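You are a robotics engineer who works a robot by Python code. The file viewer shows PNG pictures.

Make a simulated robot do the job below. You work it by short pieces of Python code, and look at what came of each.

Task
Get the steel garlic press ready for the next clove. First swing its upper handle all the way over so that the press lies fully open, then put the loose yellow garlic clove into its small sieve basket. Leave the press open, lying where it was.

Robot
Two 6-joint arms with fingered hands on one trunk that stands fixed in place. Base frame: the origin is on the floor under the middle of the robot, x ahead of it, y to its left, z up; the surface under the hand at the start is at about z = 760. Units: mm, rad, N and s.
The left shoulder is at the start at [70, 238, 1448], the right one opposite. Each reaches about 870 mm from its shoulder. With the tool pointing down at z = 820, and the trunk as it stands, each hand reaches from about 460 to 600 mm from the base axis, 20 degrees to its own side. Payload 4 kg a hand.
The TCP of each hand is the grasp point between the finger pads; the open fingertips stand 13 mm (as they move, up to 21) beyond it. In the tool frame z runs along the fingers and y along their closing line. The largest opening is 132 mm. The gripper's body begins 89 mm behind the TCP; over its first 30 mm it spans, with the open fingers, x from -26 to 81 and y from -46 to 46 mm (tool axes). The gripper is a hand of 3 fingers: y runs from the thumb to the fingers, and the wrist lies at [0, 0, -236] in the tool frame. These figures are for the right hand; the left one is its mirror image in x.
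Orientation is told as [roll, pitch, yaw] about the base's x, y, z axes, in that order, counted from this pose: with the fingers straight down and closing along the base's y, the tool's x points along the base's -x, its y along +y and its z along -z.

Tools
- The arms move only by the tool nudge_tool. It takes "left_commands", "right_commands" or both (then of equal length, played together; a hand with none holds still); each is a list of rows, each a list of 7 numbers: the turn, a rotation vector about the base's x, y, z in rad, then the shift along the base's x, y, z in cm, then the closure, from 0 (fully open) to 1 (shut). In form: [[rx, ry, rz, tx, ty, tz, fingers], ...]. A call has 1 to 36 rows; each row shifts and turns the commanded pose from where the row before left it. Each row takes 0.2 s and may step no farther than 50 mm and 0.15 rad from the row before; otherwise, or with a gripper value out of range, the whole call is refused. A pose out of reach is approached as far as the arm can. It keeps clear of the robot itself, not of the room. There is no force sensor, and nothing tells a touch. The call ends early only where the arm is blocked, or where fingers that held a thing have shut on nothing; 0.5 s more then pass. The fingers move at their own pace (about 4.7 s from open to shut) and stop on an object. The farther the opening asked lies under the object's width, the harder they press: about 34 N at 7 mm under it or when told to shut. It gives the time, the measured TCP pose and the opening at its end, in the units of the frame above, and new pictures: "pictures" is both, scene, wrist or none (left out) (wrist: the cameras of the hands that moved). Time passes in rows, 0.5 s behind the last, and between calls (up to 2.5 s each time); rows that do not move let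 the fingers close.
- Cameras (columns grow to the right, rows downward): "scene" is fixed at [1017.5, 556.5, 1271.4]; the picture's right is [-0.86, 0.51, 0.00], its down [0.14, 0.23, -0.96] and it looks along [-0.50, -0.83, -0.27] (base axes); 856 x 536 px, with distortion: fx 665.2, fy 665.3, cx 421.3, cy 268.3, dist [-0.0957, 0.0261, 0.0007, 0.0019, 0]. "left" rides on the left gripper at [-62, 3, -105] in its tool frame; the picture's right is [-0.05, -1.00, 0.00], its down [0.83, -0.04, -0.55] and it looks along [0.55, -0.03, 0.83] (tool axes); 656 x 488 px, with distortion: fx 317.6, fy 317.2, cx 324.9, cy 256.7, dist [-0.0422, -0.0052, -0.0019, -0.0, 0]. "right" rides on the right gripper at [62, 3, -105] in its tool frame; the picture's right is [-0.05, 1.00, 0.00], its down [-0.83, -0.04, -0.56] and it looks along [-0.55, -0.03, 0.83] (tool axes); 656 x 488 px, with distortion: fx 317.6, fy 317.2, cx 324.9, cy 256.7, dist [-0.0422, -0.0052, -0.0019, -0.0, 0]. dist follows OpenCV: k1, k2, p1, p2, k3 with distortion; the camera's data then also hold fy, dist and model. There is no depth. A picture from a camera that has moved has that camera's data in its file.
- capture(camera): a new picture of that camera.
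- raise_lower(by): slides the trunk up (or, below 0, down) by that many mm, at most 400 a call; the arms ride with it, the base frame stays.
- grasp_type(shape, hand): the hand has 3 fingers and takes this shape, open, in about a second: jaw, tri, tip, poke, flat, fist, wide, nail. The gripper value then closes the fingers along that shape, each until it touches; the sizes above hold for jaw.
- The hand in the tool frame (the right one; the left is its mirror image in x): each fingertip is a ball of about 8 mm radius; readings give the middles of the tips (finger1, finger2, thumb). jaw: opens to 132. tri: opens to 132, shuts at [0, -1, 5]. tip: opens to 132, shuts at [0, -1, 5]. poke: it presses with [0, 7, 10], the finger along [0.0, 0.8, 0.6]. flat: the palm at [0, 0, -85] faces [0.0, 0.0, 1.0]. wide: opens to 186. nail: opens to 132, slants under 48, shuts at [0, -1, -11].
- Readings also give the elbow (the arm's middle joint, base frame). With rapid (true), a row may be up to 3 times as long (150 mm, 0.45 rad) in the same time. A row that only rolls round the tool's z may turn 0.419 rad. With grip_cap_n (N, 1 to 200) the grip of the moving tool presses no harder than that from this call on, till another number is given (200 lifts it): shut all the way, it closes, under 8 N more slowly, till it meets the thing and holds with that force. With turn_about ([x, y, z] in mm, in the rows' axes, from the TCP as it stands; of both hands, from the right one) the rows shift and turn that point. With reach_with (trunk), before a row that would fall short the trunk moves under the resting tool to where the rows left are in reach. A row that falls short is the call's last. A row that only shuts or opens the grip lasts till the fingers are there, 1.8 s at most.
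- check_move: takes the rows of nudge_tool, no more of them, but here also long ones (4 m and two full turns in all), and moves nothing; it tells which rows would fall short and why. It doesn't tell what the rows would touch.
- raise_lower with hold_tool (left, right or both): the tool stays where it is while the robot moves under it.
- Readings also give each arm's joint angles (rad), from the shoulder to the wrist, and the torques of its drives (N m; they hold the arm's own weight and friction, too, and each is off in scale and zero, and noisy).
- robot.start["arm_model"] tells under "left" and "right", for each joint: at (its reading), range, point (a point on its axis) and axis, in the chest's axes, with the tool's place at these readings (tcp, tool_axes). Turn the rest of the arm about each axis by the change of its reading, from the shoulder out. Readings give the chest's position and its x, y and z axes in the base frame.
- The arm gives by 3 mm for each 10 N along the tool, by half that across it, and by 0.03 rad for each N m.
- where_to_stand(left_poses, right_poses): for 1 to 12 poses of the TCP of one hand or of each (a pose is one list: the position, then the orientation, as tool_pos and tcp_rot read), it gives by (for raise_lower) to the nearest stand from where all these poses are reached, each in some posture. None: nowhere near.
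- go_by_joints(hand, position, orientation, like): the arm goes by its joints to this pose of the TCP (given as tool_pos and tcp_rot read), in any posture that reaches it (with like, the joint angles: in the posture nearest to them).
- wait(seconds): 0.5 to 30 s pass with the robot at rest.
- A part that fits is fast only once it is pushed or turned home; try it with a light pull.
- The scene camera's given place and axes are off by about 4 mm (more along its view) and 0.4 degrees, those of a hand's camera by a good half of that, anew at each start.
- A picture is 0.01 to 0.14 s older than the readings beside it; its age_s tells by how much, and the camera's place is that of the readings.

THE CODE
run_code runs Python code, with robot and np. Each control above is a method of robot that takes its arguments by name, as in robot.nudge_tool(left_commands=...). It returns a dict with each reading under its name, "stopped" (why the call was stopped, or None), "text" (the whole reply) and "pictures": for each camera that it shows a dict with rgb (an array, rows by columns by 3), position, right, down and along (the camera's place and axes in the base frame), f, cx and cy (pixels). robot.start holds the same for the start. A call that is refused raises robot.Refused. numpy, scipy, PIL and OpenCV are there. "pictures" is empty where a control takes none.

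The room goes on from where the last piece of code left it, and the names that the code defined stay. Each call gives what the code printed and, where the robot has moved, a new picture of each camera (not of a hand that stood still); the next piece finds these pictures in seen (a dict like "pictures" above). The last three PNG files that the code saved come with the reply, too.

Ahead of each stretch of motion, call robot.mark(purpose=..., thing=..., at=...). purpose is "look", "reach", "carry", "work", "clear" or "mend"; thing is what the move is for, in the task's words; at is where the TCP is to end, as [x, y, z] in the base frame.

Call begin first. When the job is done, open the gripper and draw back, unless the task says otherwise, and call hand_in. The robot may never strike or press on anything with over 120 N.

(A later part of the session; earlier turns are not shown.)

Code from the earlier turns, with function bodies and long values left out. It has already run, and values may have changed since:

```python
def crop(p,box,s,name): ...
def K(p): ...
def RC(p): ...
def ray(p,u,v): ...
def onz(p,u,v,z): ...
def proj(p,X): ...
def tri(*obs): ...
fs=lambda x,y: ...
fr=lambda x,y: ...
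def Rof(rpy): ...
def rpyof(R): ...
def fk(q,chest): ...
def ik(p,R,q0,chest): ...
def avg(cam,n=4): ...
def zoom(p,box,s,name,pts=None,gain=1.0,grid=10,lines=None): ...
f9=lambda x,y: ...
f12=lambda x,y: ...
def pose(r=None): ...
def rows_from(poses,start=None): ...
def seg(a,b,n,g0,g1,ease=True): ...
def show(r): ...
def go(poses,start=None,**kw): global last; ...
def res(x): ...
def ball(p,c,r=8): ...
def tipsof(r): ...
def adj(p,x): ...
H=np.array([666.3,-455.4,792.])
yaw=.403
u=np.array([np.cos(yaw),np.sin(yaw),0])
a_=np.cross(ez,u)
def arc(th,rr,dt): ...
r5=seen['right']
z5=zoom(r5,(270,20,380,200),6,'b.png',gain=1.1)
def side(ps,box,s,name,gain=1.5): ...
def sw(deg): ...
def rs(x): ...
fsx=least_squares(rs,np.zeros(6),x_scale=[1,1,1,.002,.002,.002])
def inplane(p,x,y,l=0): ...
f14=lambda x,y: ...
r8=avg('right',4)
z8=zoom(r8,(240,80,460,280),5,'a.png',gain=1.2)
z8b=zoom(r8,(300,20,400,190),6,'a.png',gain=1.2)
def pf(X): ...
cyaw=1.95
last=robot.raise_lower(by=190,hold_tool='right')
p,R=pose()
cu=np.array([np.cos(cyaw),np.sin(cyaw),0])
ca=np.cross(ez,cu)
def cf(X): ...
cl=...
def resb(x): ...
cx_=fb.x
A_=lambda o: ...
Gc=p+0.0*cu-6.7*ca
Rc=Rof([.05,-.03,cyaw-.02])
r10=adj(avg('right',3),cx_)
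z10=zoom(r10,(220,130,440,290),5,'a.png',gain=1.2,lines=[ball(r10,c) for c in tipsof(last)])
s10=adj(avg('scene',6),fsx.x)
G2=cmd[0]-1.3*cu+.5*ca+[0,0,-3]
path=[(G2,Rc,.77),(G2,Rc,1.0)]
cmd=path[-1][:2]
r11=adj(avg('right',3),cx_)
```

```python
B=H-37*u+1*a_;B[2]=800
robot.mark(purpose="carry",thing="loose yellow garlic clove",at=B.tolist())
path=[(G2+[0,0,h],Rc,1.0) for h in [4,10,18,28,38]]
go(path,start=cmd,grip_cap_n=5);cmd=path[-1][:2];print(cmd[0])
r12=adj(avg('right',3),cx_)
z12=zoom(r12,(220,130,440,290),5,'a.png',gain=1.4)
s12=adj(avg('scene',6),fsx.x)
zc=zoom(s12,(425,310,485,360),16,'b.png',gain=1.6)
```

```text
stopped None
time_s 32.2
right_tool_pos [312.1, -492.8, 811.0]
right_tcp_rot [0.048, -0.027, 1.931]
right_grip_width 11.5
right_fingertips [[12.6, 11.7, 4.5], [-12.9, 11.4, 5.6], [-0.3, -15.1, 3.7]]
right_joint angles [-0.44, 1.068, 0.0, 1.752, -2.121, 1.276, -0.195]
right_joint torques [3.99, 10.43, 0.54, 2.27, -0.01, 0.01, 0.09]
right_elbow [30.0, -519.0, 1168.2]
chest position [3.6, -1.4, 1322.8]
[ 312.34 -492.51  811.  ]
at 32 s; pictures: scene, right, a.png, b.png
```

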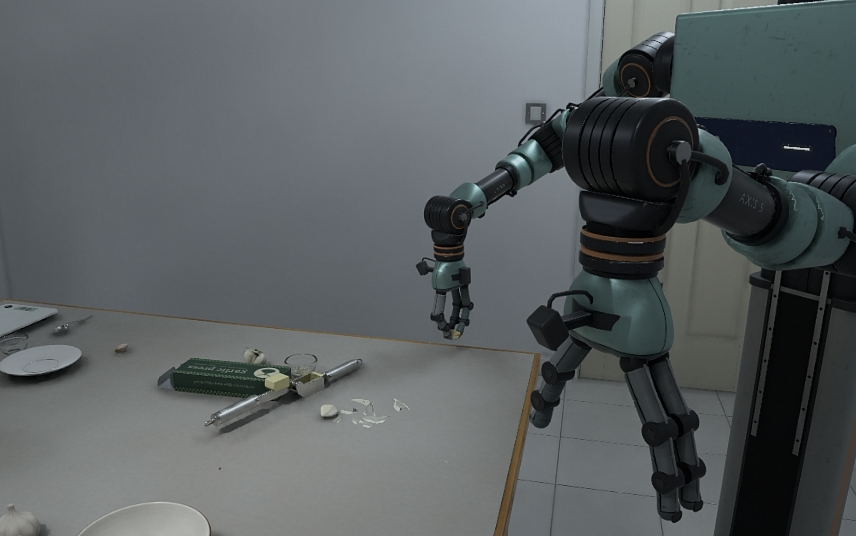

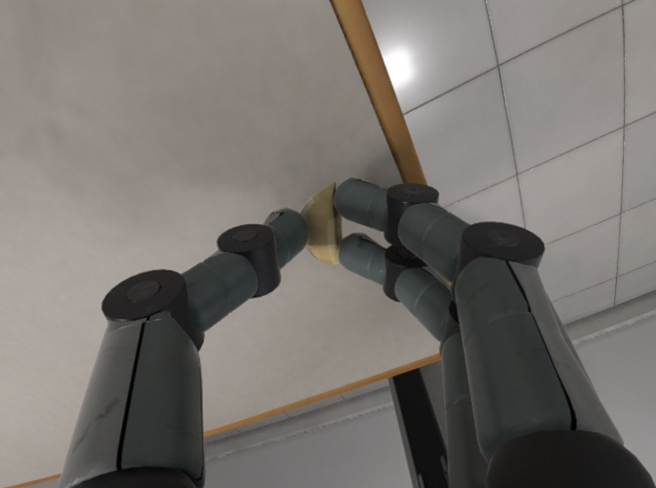

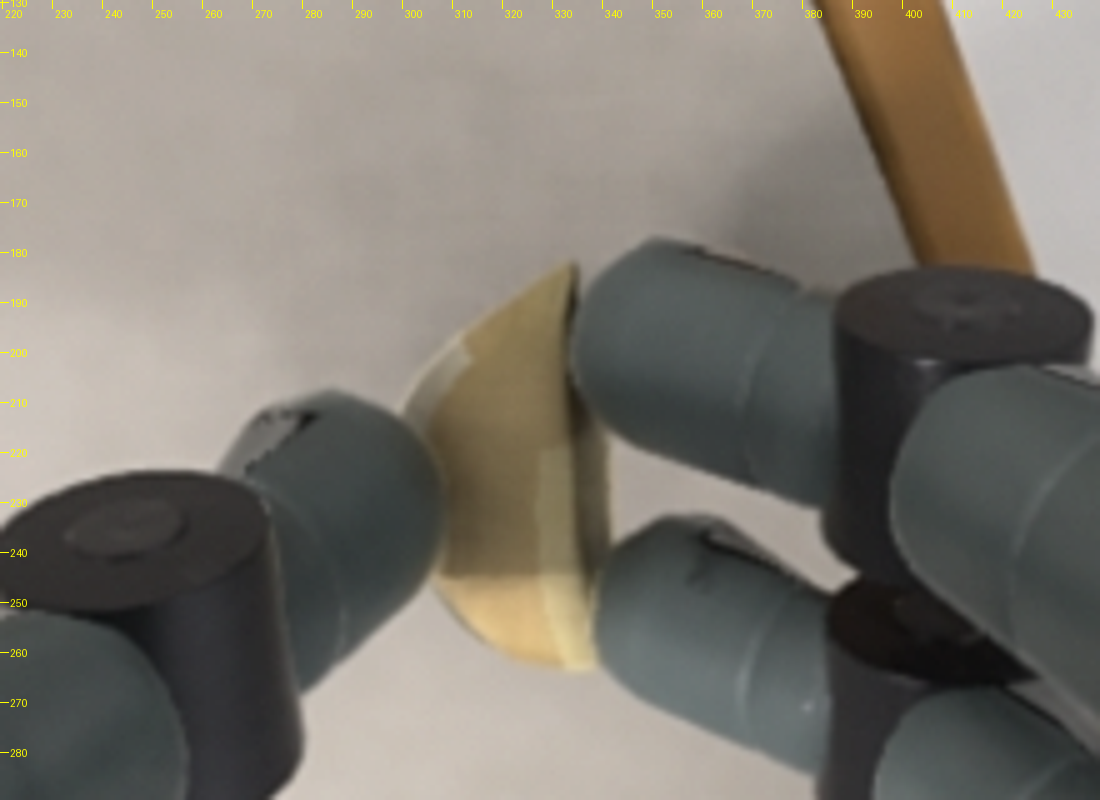

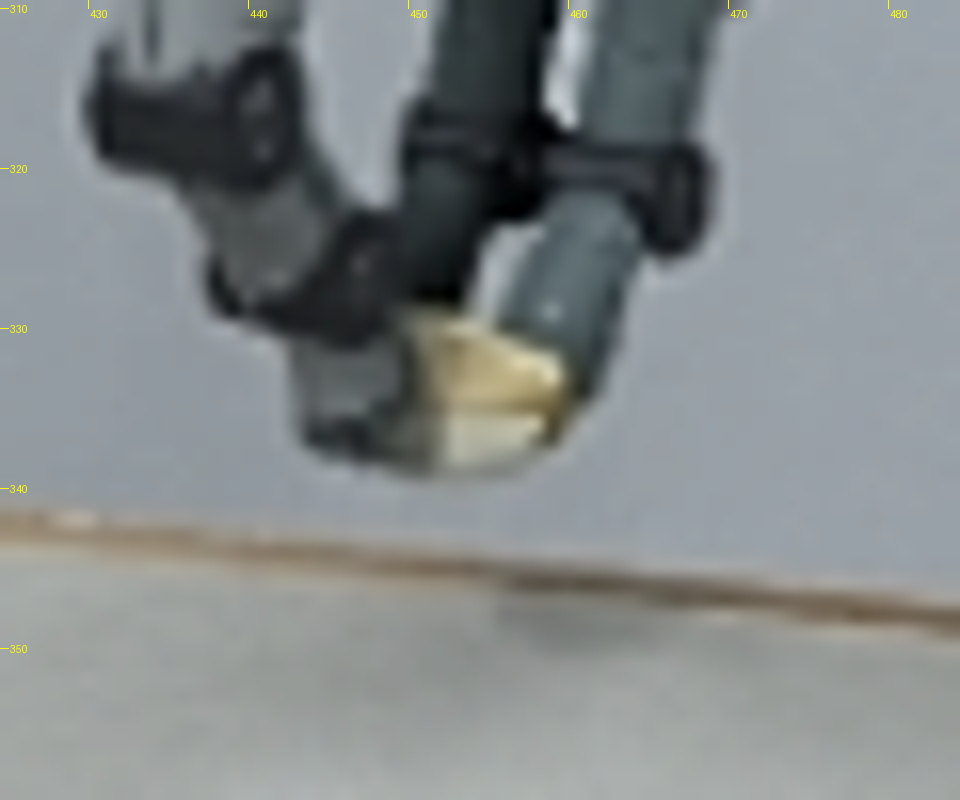

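```python
c=robot.capture(camera='right');print(c.get('time_s'),c.get('right_grip_width'))
r13=adj(avg('right',3),cx_)
side([r12,r13],(270,170,380,275),5,'a.png',gain=1.4)
r8c=adj(r8,cx_);r5c=adj(r5,cx_)
for z in (785,):
    rim=[onz(*A_(z8(436,336)),z+1.5),onz(*A_(z8(660,326)),z+1.5),onz(*A_(z8b(468,232)),z-1.5),onz(*A_(z8b(131,246)),z-1.5)]
    print([pf(x) for x in rim])
print('rear rim tri',[pf(tri(A_(z8b(*a)),A_(z5(*b)))[0]) for a,b in [((131,246),(200,438)),((468,232),(445,432))]])
print('hinge',pf(onz(*A_(z8(550,480)),792.5)))
Bc=np.mean(rim,0);print(Bc,pf(Bc))
Rb=Rof([0,-.14,yaw])
ch=np.array(last['chest position'])
for z in [850,870,890]:
    q,e=ik(np.r_[Bc[:2],z],Rb,[.9,.45,0,.6,-2.6,1.3,.75],ch);print(z,q,round(e,1))
```

```text
None None
[array([-15.08, -11.09, 786.5 ]), array([-14.92,  12.98, 786.5 ]), array([-56.08,  13.65, 783.5 ]), array([-56.37, -11.61, 783.5 ])]
rear rim tri [array([-56.3 , -11.66, 783.25]), array([-56.74,  12.79, 785.13])]
hinge [ -0.13   0.89 792.5 ]
[ 633.15 -468.46  785.  ] [-35.61   0.98 785.  ]
850 [ 0.91  0.41  0.    0.44 -2.79  1.3   0.78] 0.0
870 [ 0.86  0.42  0.    0.58 -2.78  1.39  0.81] 0.0
890 [ 0.84  0.43  0.    0.68 -2.77  1.47  0.83] 0.0
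at 32 s; pictures: a.png
```

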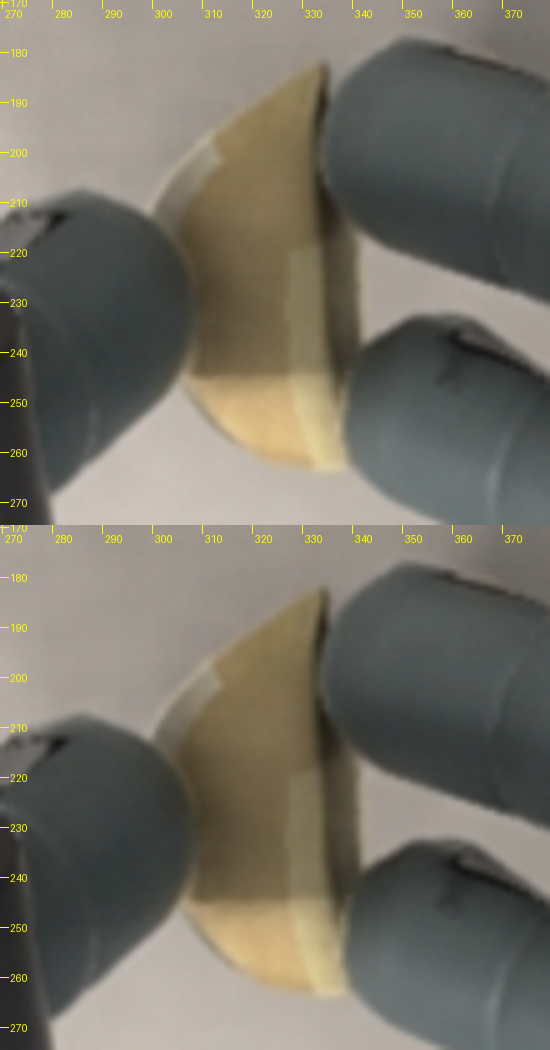

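```python
def intool(pic,r,x,y,tz):
    p,R=pose(r);o,d=ray(pic,x,y);o=R.T@(o-p);d=R.T@d;return o+d*(tz-o[2])/d[2]
for n,x,y,tz in [('tip',334,181.5,9),('butt',333,263.5,5),('butt2',322,261,9),('belly',297.5,228,12),('back',341.5,228,8)]:
    print(n,intool(r12,last,x,y,tz))
ct=np.array([0.0,-3.0,9.])
T=Bc-Rb@ct;T[2]=885
path=seg(cmd,(T,Rb),19,1,1)
c=robot.check_move(right_commands=rows_from(path,cmd))['text'];print(c)
if c.startswith('every row'):
    go(path,start=cmd,grip_cap_n=5);cmd=path[-1][:2];print(cmd[0])
```

```text
tip [17.27  5.39  9.  ]
butt [-16.87   3.7    5.  ]
butt2 [-18.1   -0.99   9.  ]
belly [ -3.08 -10.33  12.  ]
back [-1.84  7.71  8.  ]
every row is in reach
right fingertips at the last pose, as now bent (base frame): [[617.0, -461.0, 878.0], [638.0, -451.0, 882.0], [638.0, -481.0, 881.0]]
stopped None
time_s 36.5
right_tool_pos [632.2, -466.8, 884.4]
right_tcp_rot [-0.002, -0.136, 0.403]
right_grip_width 11.5
right_fingertips [[12.6, 11.7, 4.5], [-12.9, 11.4, 5.6], [-0.3, -15.1, 3.7]]
right_joint angles [0.806, 0.431, 0.0, 0.738, -2.759, 1.485, 0.85]
right_joint torques [15.86, 4.94, 0.57, 5.88, 0.0, -0.06, 0.18]
right_elbow [303.7, -372.9, 1142.2]
chest position [4.4, -0.7, 1322.5]
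[ 630.82 -466.2   885.  ]
at 36 s; pictures: scene, right
```

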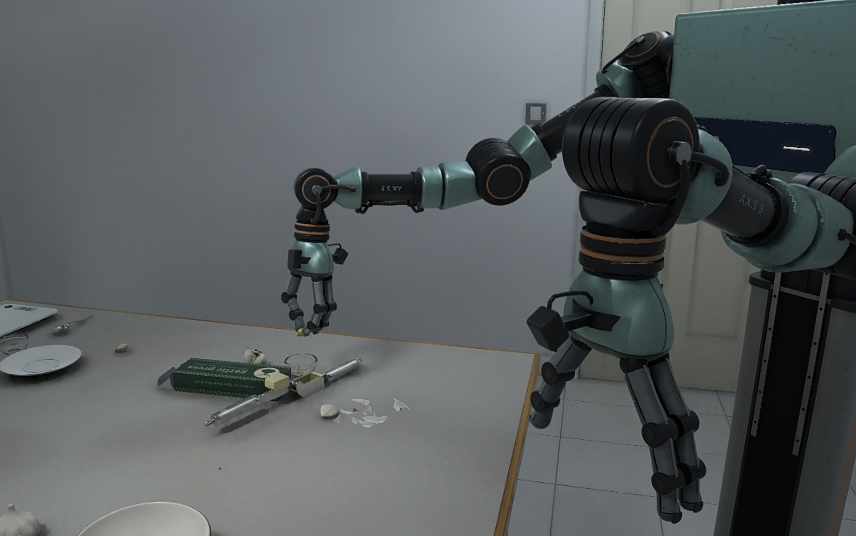

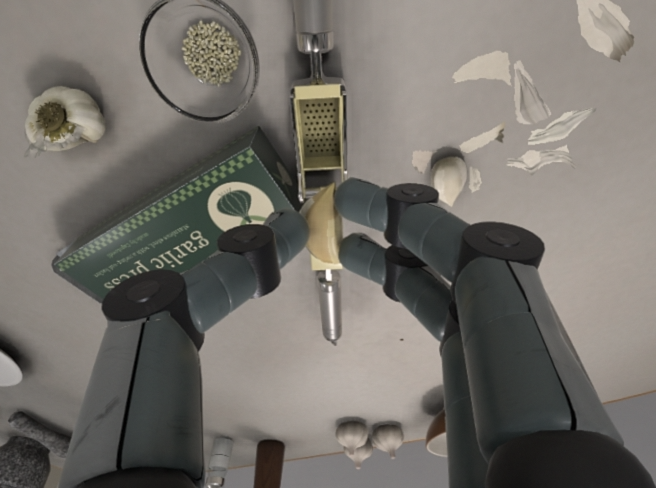

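```python
r14=adj(seen['right'],cx_);l14=last
last=robot.raise_lower(by=-70);show(last)
r15=adj(avg('right',3),cx_)
z14=zoom(r14,(270,60,380,280),5,'a.png',gain=1.3,lines=[rim+[rim[0]]])
z15=zoom(r15,(250,100,400,290),6,'b.png',gain=1.4,lines=[rim+[rim[0]]])
s15=adj(avg('scene',6),fsx.x)
zc=zoom(s15,(260,335,350,405),11,'c.png',gain=1.6)
```

```text
stopped None
time_s 37.9
right_tool_pos [632.6, -467.2, 815.4]
right_tcp_rot [-0.003, -0.138, 0.405]
right_grip_width 11.5
right_fingertips [[12.6, 11.7, 4.5], [-12.9, 11.4, 5.6], [-0.3, -15.1, 3.7]]
right_joint angles [0.805, 0.433, 0.0, 0.742, -2.759, 1.485, 0.85]
right_joint torques [16.66, 4.4, 0.47, 5.51, -0.02, -0.19, 0.1]
right_elbow [297.2, -372.6, 1075.2]
chest position [4.7, -1.3, 1252.9]
at 38 s; pictures: scene, right, left, a.png, b.png, c.png
```

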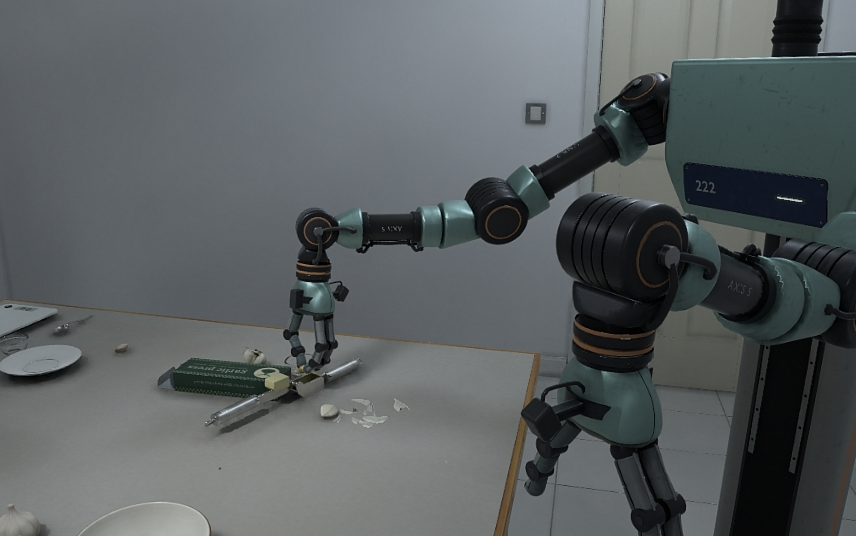

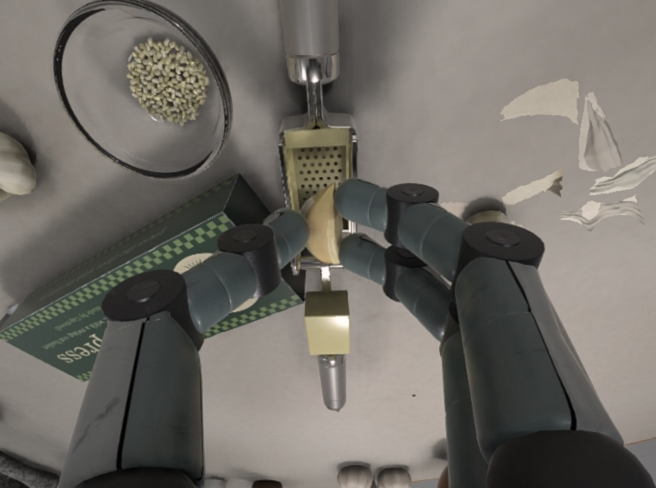

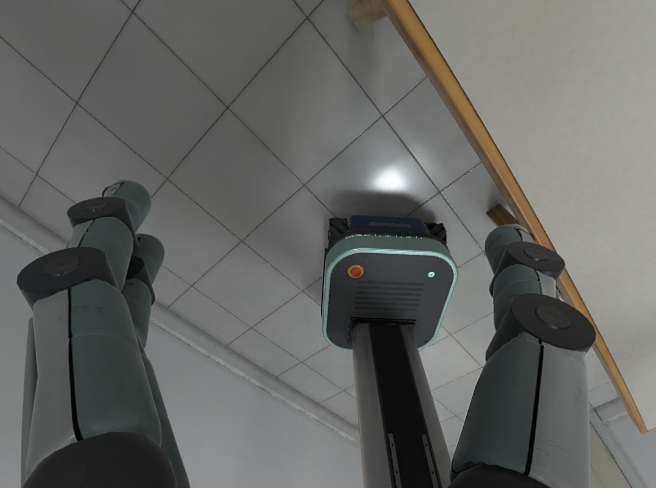

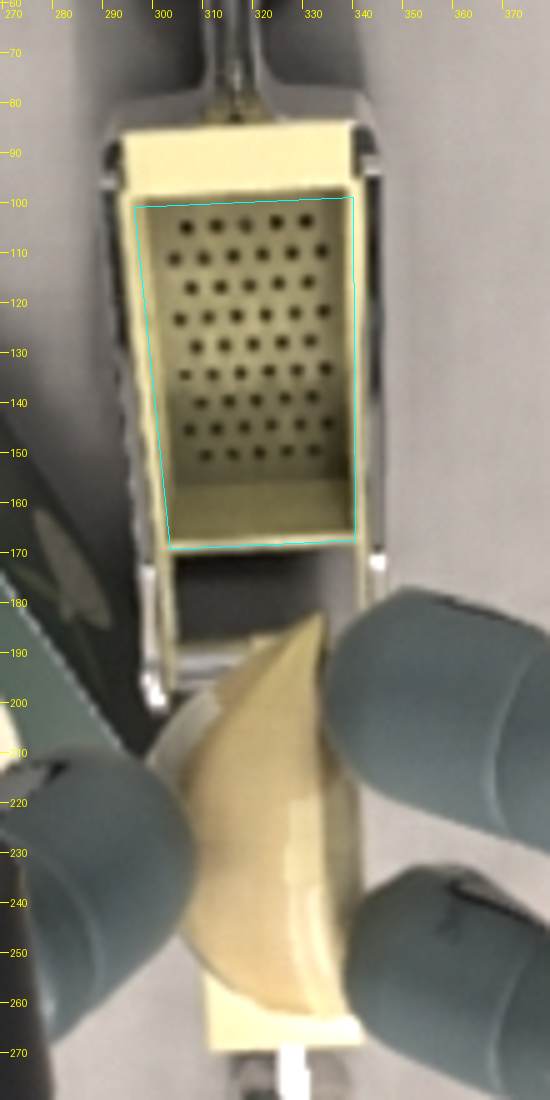

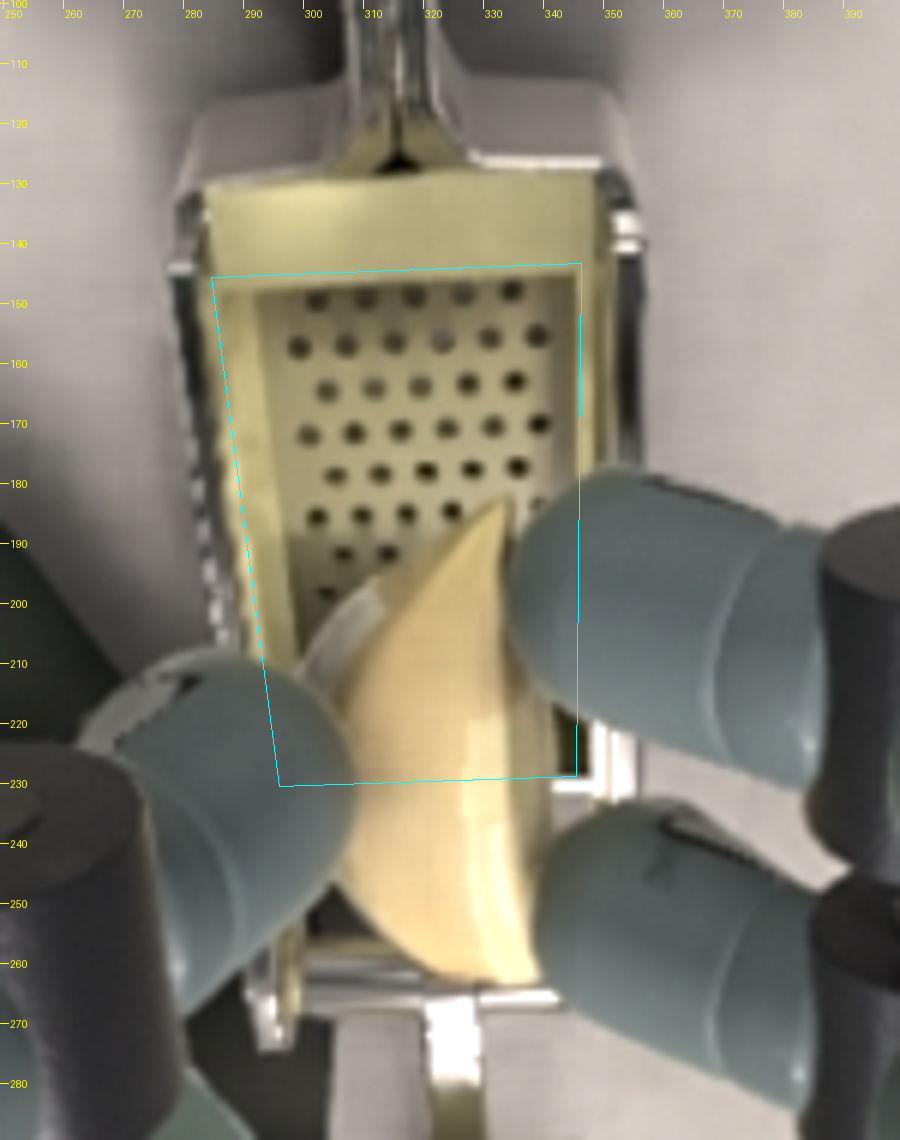

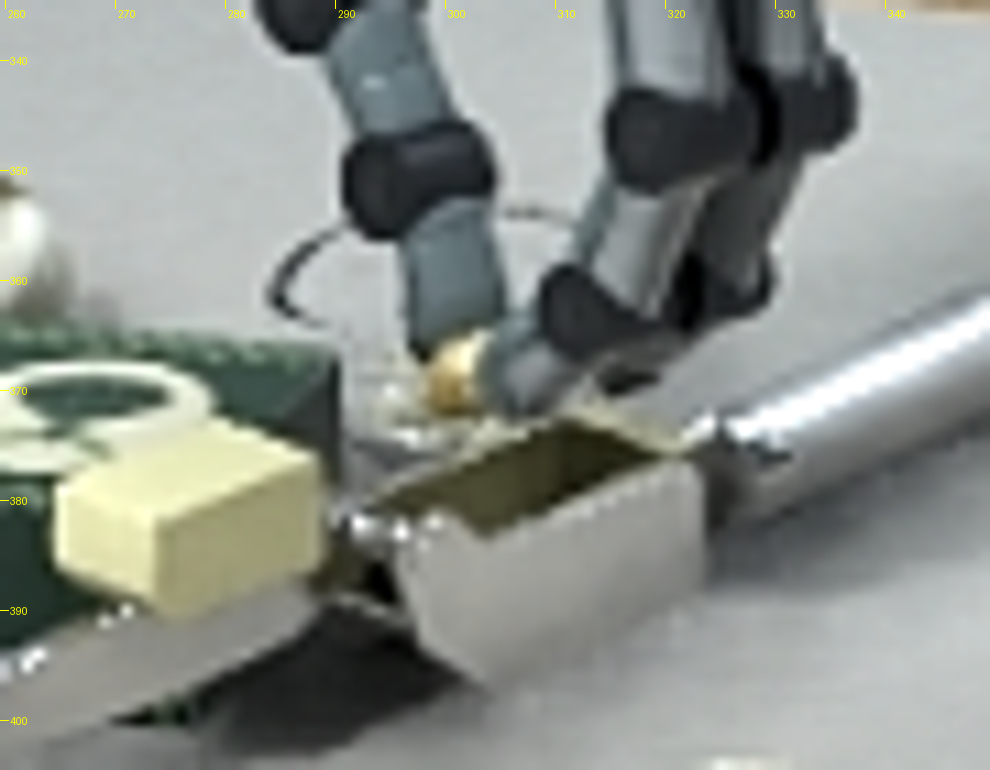

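```python
pp,RR=pose()
pts=[intool(r15,last,x,y,tz) for x,y,tz in [(334,181.5,9),(333,263.5,5),(322,261,9),(297.5,228,12),(341.5,228,8)]]
cp=np.array([pf(pp+RR@t) for t in pts]);print(cp)
du=-35.4-(cp[:,0].min()+cp[:,0].max())/2;da=1.5-(cp[:,1].min()+cp[:,1].max())/2;print(du,da)
T2=pp+du*u+da*a_;T2[2]=801.5
path=seg((pp,RR),(T2,RR),4,1,1)
go(path,grip_cap_n=5);cmd=path[-1][:2];print(cmd[0])
r16=adj(avg('right',3),cx_)
z16=zoom(r16,(250,110,400,300),6,'b.png',gain=1.4,lines=[rim+[rim[0]]])
s16=adj(avg('scene',6),fsx.x)
zc=zoom(s16,(260,335,350,405),11,'c.png',gain=1.6)
pp,RR=pose();print(np.array([pf(pp+RR@t) for t in pts]))
```

```text
[[-50.18   7.88 804.28]
 [-16.75   6.3  812.96]
 [-14.98   1.57 809.18]
 [-29.49  -7.88 804.17]
 [-31.31  10.27 807.9 ]]
-2.8163706277704605 0.30532584963566833
stopped None
time_s 38.9
right_tool_pos [630.2, -466.6, 801.8]
right_tcp_rot [-0.002, -0.138, 0.405]
right_grip_width 10.7
right_fingertips [[12.6, 11.7, 4.5], [-12.0, 12.6, 5.8], [-0.3, -15.1, 3.7]]
right_joint angles [0.801, 0.428, 0.0, 0.705, -2.758, 1.447, 0.838]
right_joint torques [15.26, 4.29, 0.5, 5.67, -0.04, -0.17, 0.17]
right_elbow [301.5, -369.6, 1071.2]
chest position [4.8, -1.2, 1253.0]
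[ 629.89 -468.02  801.5 ]
[[-52.16   9.38 790.68]
 [-18.72   7.8  799.37]
 [-16.96   3.07 795.58]
 [-31.46  -6.37 790.56]
 [-33.29  11.77 794.31]]
at 39 s; pictures: scene, right, b.png, c.png
```

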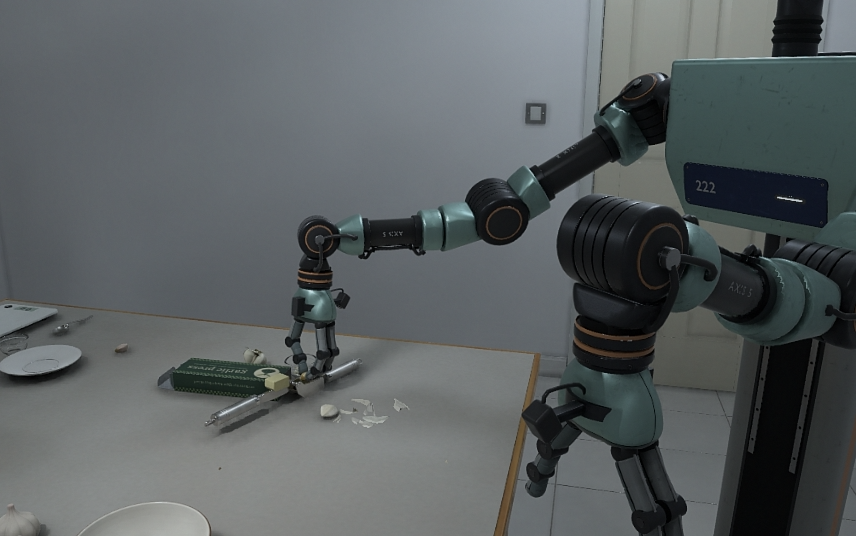

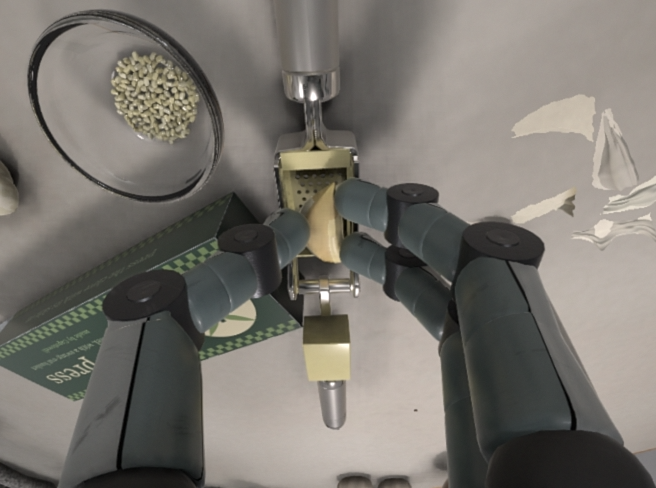

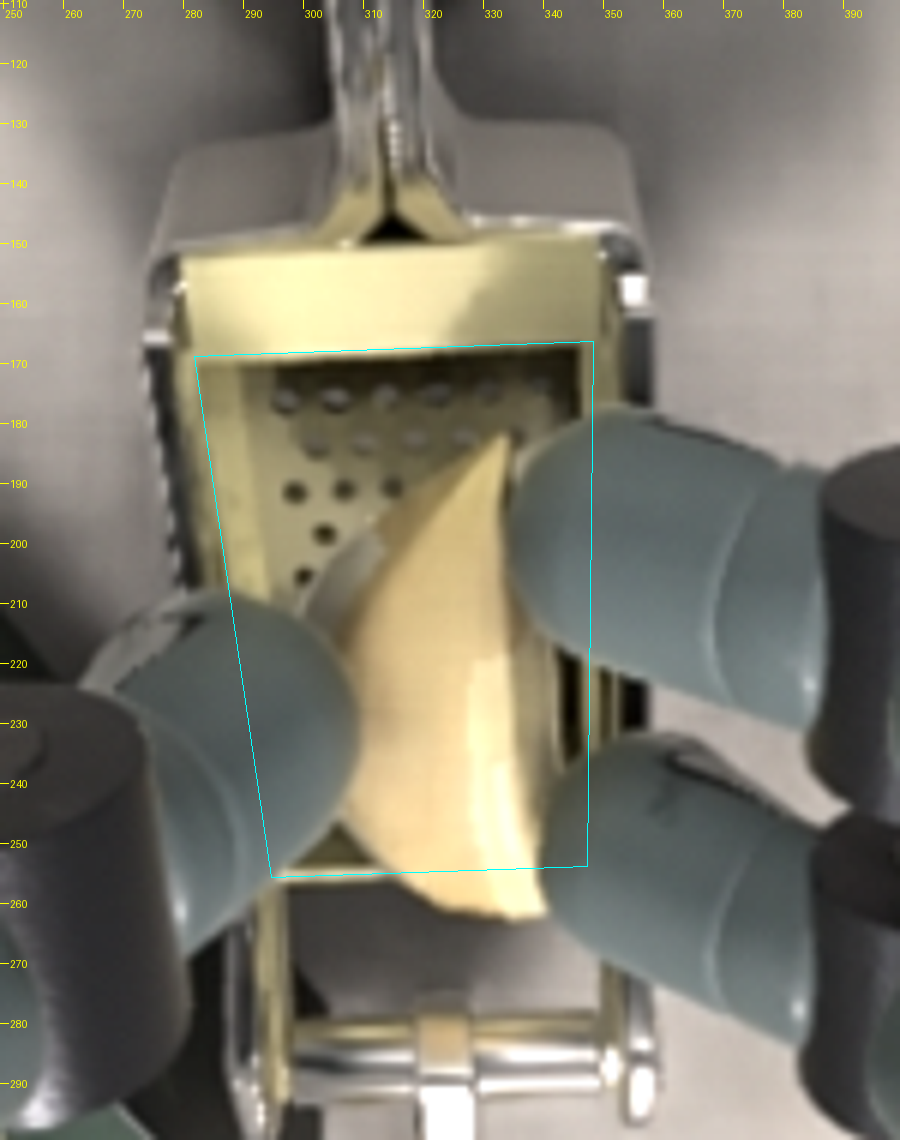

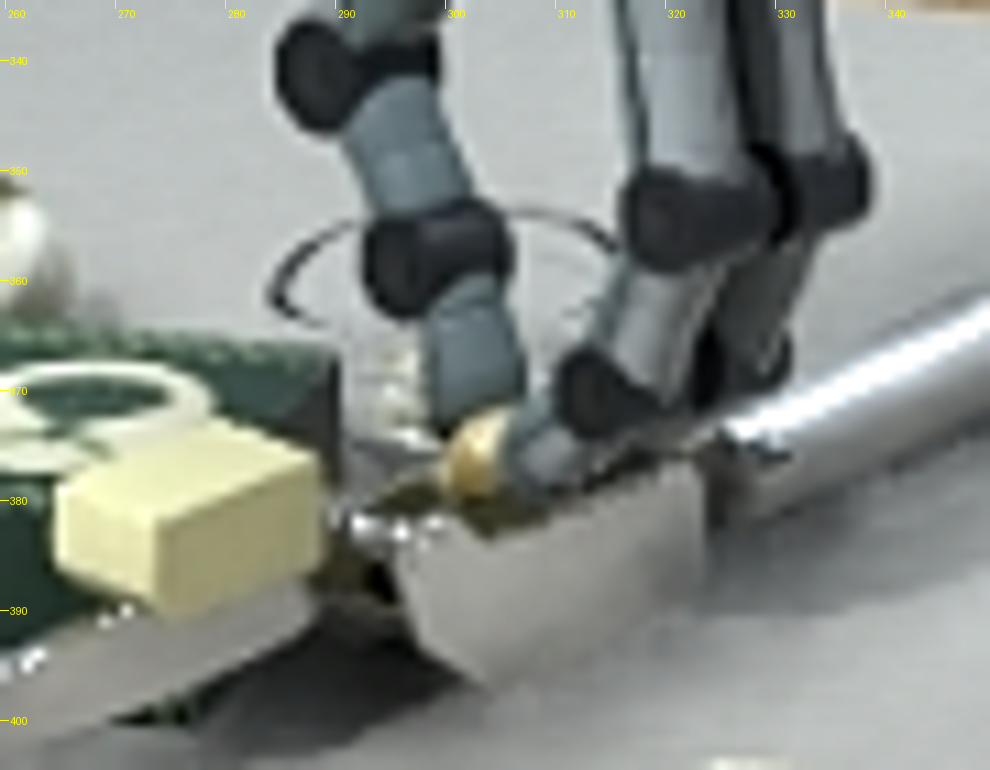

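```python
T3=cmd[0]-1.0*u-1.6*a_+[0,0,-1.0]
path=[(T3,cmd[1],1.0),(T3,cmd[1],1.0),(T3,cmd[1],.78)]
go(path,start=cmd);cmd=path[-1][:2];print(cmd[0])
r17=adj(avg('right',3),cx_)
z17=zoom(r17,(250,110,400,300),6,'b.png',gain=1.4,lines=[rim+[rim[0]]])
```

```text
stopped None
time_s 40.7
right_tool_pos [629.0, -469.5, 800.4]
right_tcp_rot [-0.002, -0.138, 0.405]
right_grip_width 31.8
right_fingertips [[11.7, 25.9, 4.8], [-11.9, 23.0, 4.5], [0.2, -23.4, 4.3]]
right_joint angles [0.803, 0.431, 0.0, 0.695, -2.756, 1.44, 0.833]
right_joint torques [15.82, 4.94, 0.58, 5.94, 0.03, -0.1, 0.16]
right_elbow [300.4, -373.5, 1074.8]
chest position [4.9, -1.2, 1252.9]
[ 629.6  -469.89  800.5 ]
at 41 s; pictures: scene, right, b.png
```

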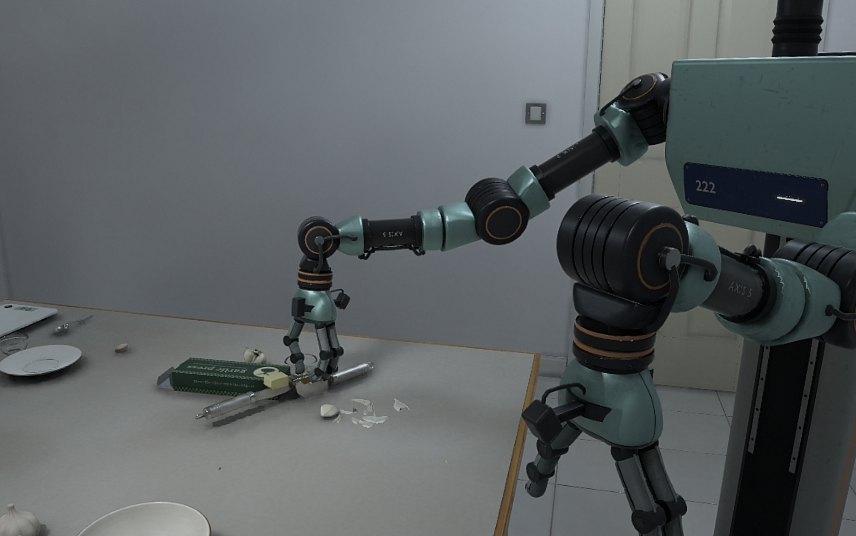

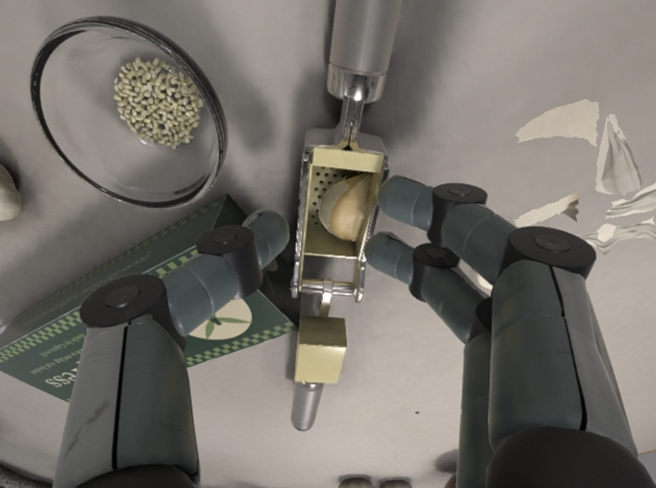

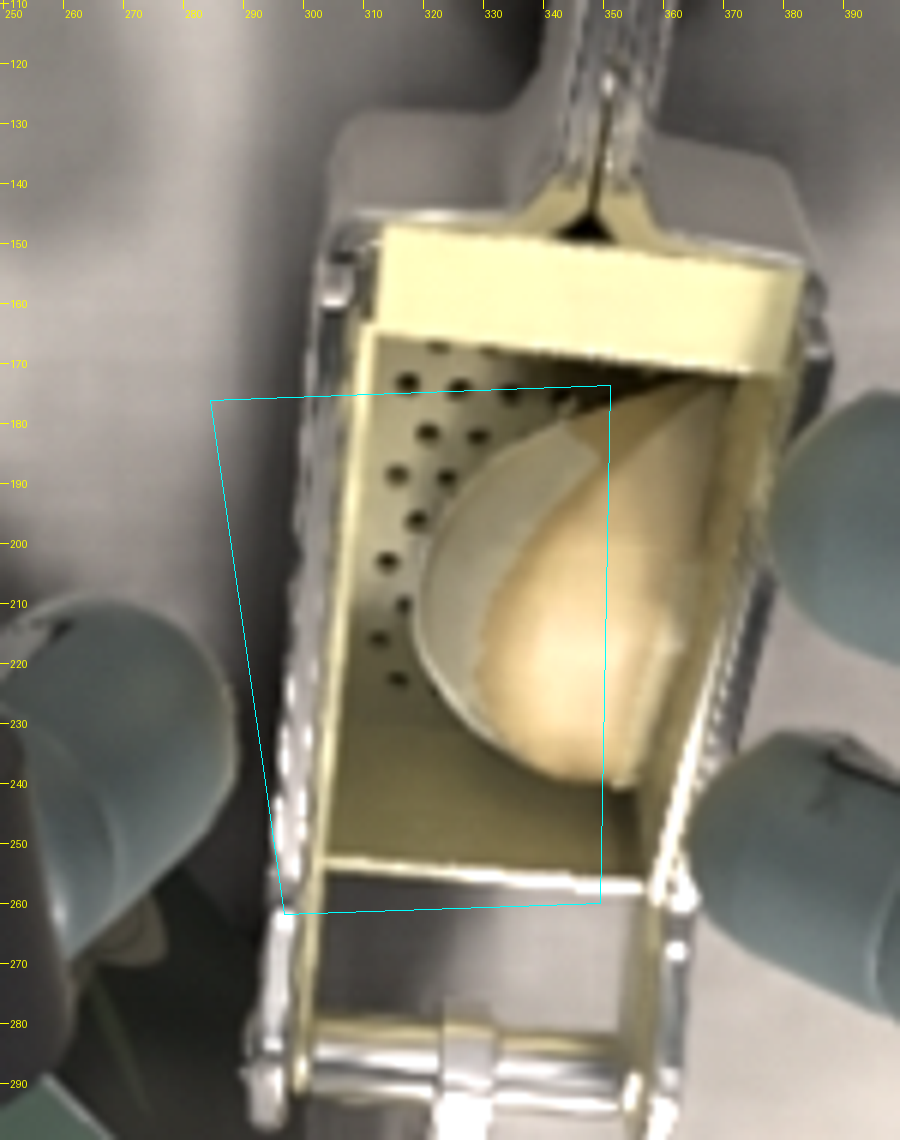

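```python
T4=cmd[0]+[0,0,65]
robot.mark(purpose="clear",thing="garlic press",at=T4.tolist())
path=seg(cmd,(T4,cmd[1]),5,.78,.78)
go(path,start=cmd);cmd=path[-1][:2]
r18=adj(avg('right',3),cx_)
z18=zoom(r18,(260,60,400,280),5,'b.png',gain=1.3,lines=[rim+[rim[0]]],pts=[[691.9,-456.9,797],[650,-506.2,795.6]])
s18=adj(avg('scene',6),fsx.x)
side([s16,s18],(150,345,390,440),5,'a.png')
```

```text
stopped None
time_s 42.2
right_tool_pos [630.9, -468.7, 865.0]
right_tcp_rot [-0.004, -0.138, 0.405]
right_grip_width 29.6
right_fingertips [[12.1, 21.7, 5.1], [-11.9, 23.0, 4.5], [0.2, -23.4, 4.3]]
right_joint angles [0.798, 0.466, 0.0, 0.899, -2.733, 1.632, 0.888]
right_joint torques [16.54, 5.53, 0.56, 5.62, 0.03, -0.02, 0.13]
right_elbow [296.5, -383.0, 1076.2]
chest position [4.8, -1.2, 1253.0]
at 42 s; pictures: scene, right, b.png, a.png
```

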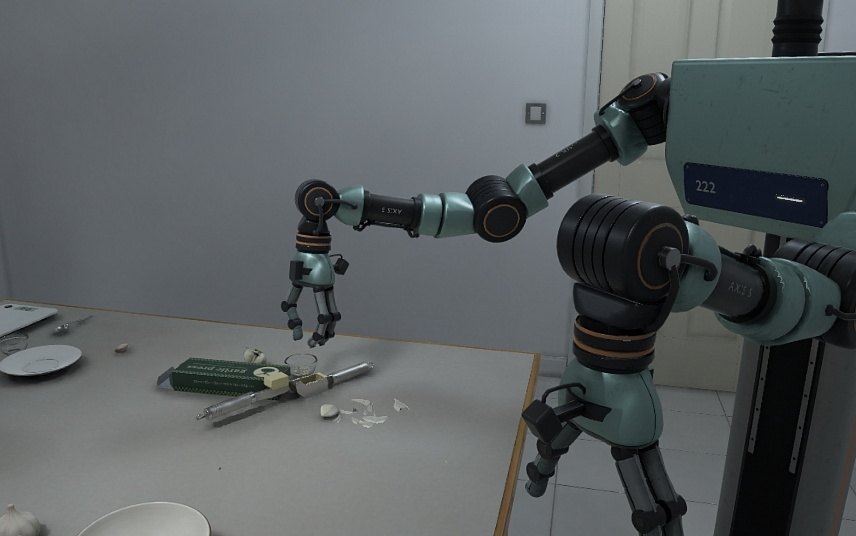

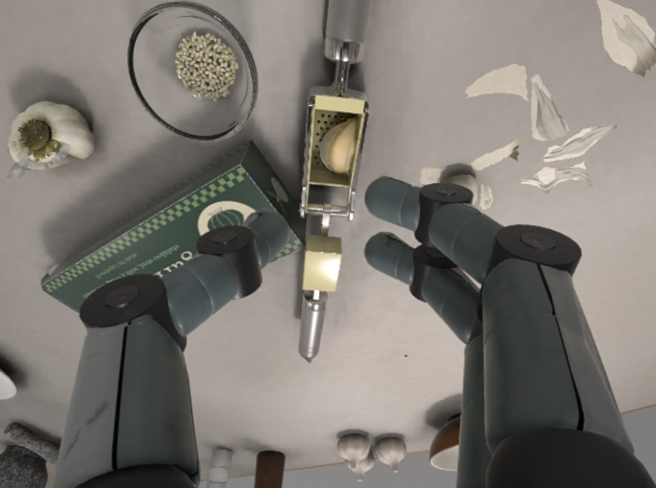

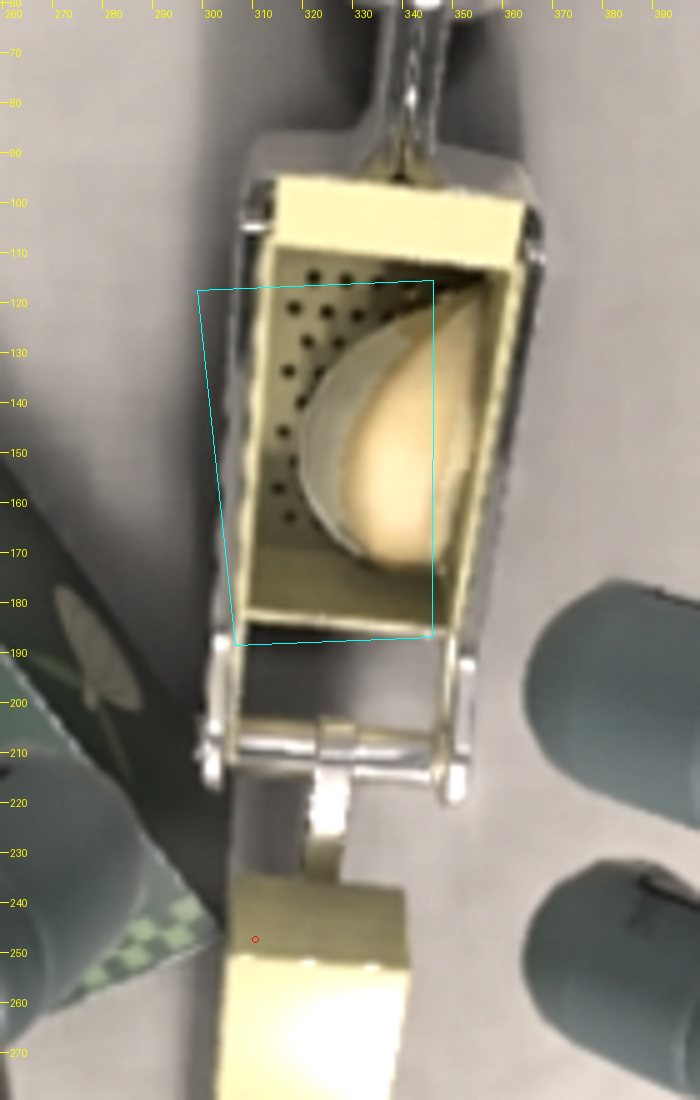

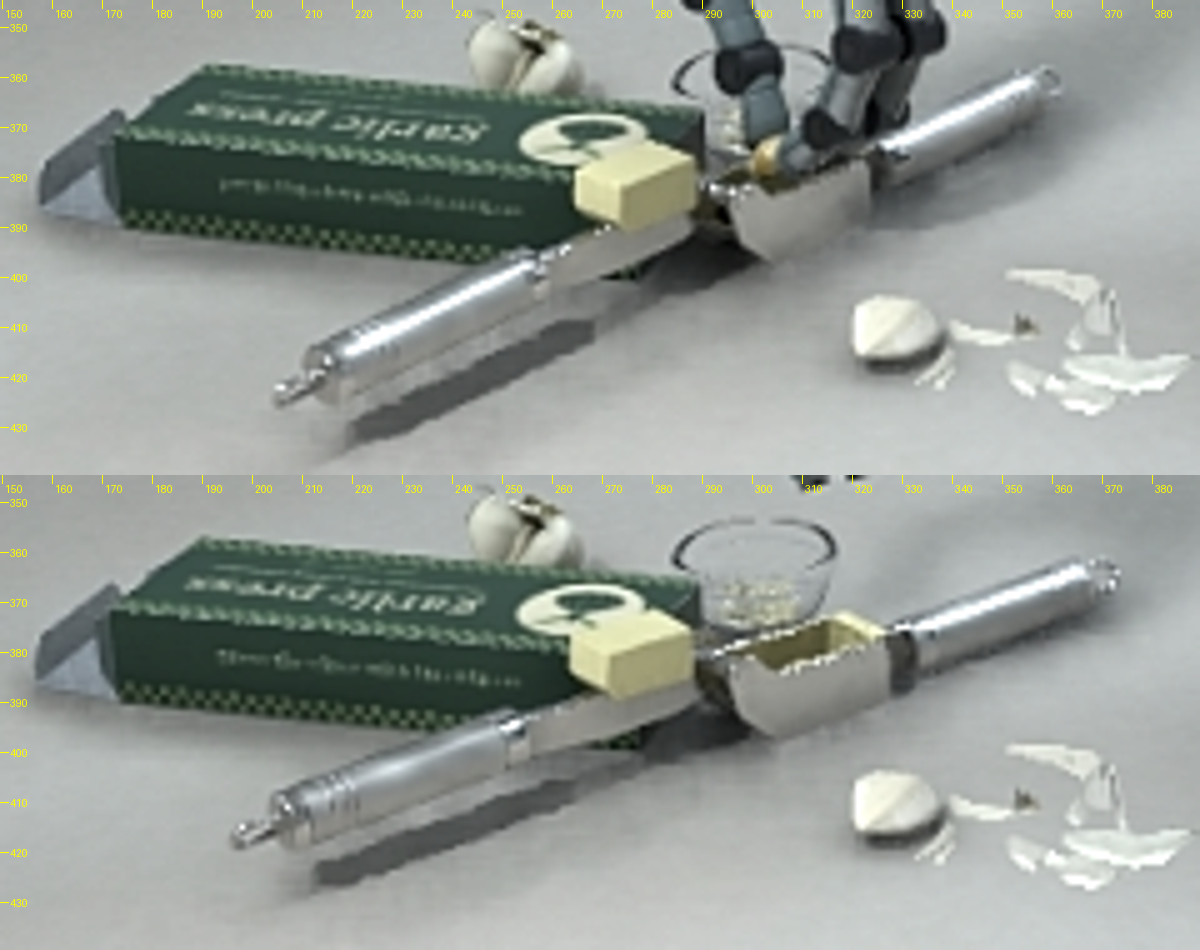

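```python
h=pf(onz(*z18(335,753),792.5));rr=pf(onz(*z18(393,256),784));print('hinge',h,'rear rim',rr,'turn deg',np.degrees(np.arctan2(h[1]-rr[1],h[0]-rr[0])))
print('box corner',pf(onz(*z18(222,930),797)))
print('upper end',[ (pf(X),e) for X,e in [tri((r18,309.5,354),(s18,207.5,413))]])
print('upper end before',[ (pf(X),e) for X,e in [tri((r14,333,336),(s18,213.8,419.3))]])
```

```text
hinge [ -2.82   0.46 792.5 ] rear rim [-58.98   9.33 784.  ] turn deg -8.972597899912595
box corner [ 21.08 -15.68 797.  ]
upper end [(array([159.47, -22.27, 791.13]), [2.2, 2.2])]
upper end before [(array([165.66,   2.82, 789.84]), [1.0, 1.0])]
at 42 s; pictures: none, as the robot has not moved
```

```python
T5=cmd[0]-85*u+[0,0,85]
robot.mark(purpose="clear",thing="garlic press",at=T5.tolist())
path=seg(cmd,(T5,cmd[1]),12,0,0)
go(path,start=cmd,grip_cap_n=200);cmd=path[-1][:2]
r19=adj(avg('right',3),cx_)
z19=zoom(r19,(250,90,400,330),4,'a.png',gain=1.3)
```

```text
stopped None
time_s 44.9
right_tool_pos [551.3, -500.9, 950.0]
right_tcp_rot [-0.002, -0.138, 0.405]
right_grip_width 130.6
right_fingertips [[12.3, 75.0, 5.2], [-12.3, 74.1, 5.5], [0.2, -75.0, 4.5]]
right_joint angles [0.588, 0.735, 0.0, 1.379, -2.405, 1.89, 1.051]
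right_joint torques [12.93, 8.44, 0.48, 4.17, -0.02, -0.06, 0.15]
right_elbow [225.2, -453.4, 1073.4]
chest position [4.3, -1.6, 1253.0]
at 45 s; pictures: scene, right, a.png
```

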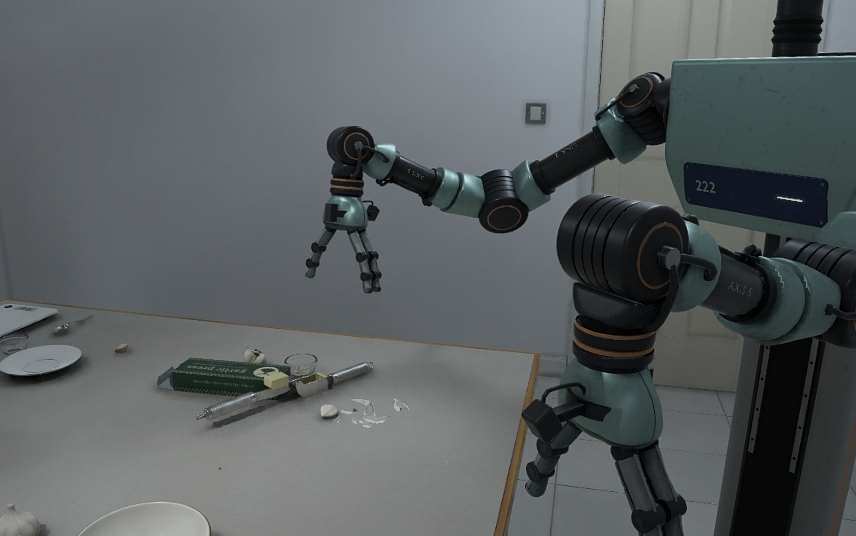

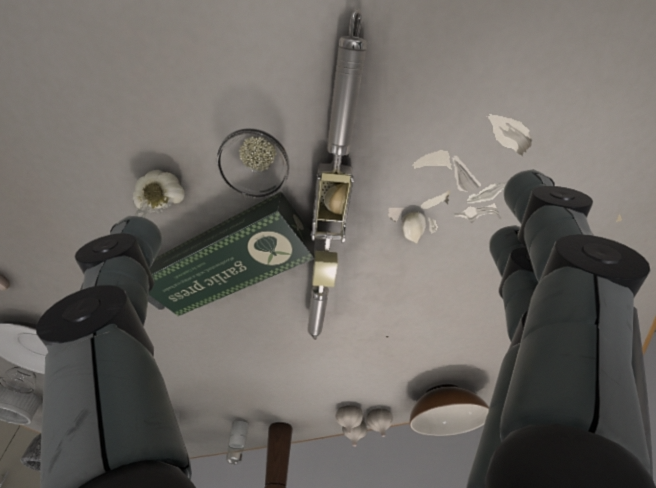

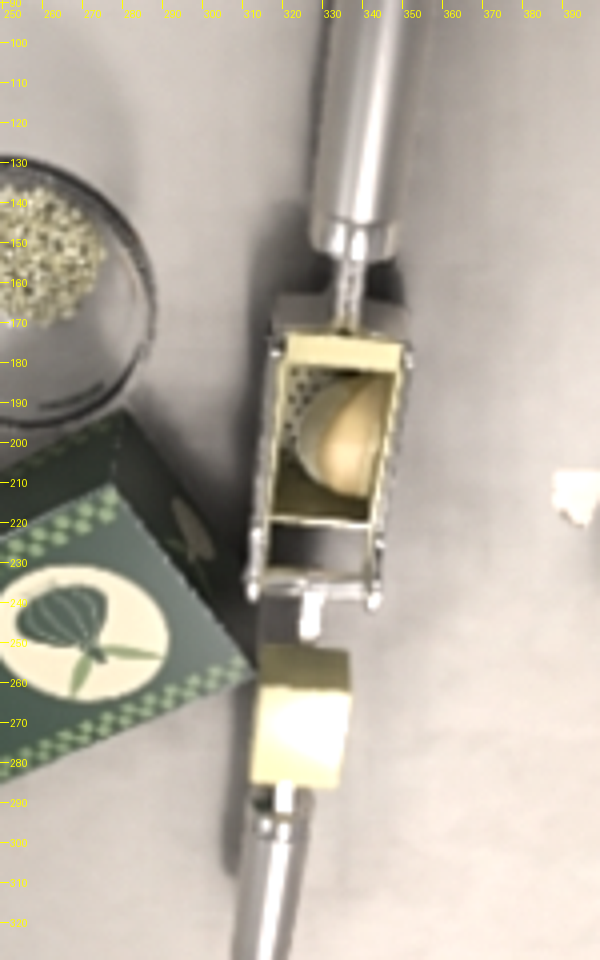

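Request:
hand_in()

```text
Handed in.
```

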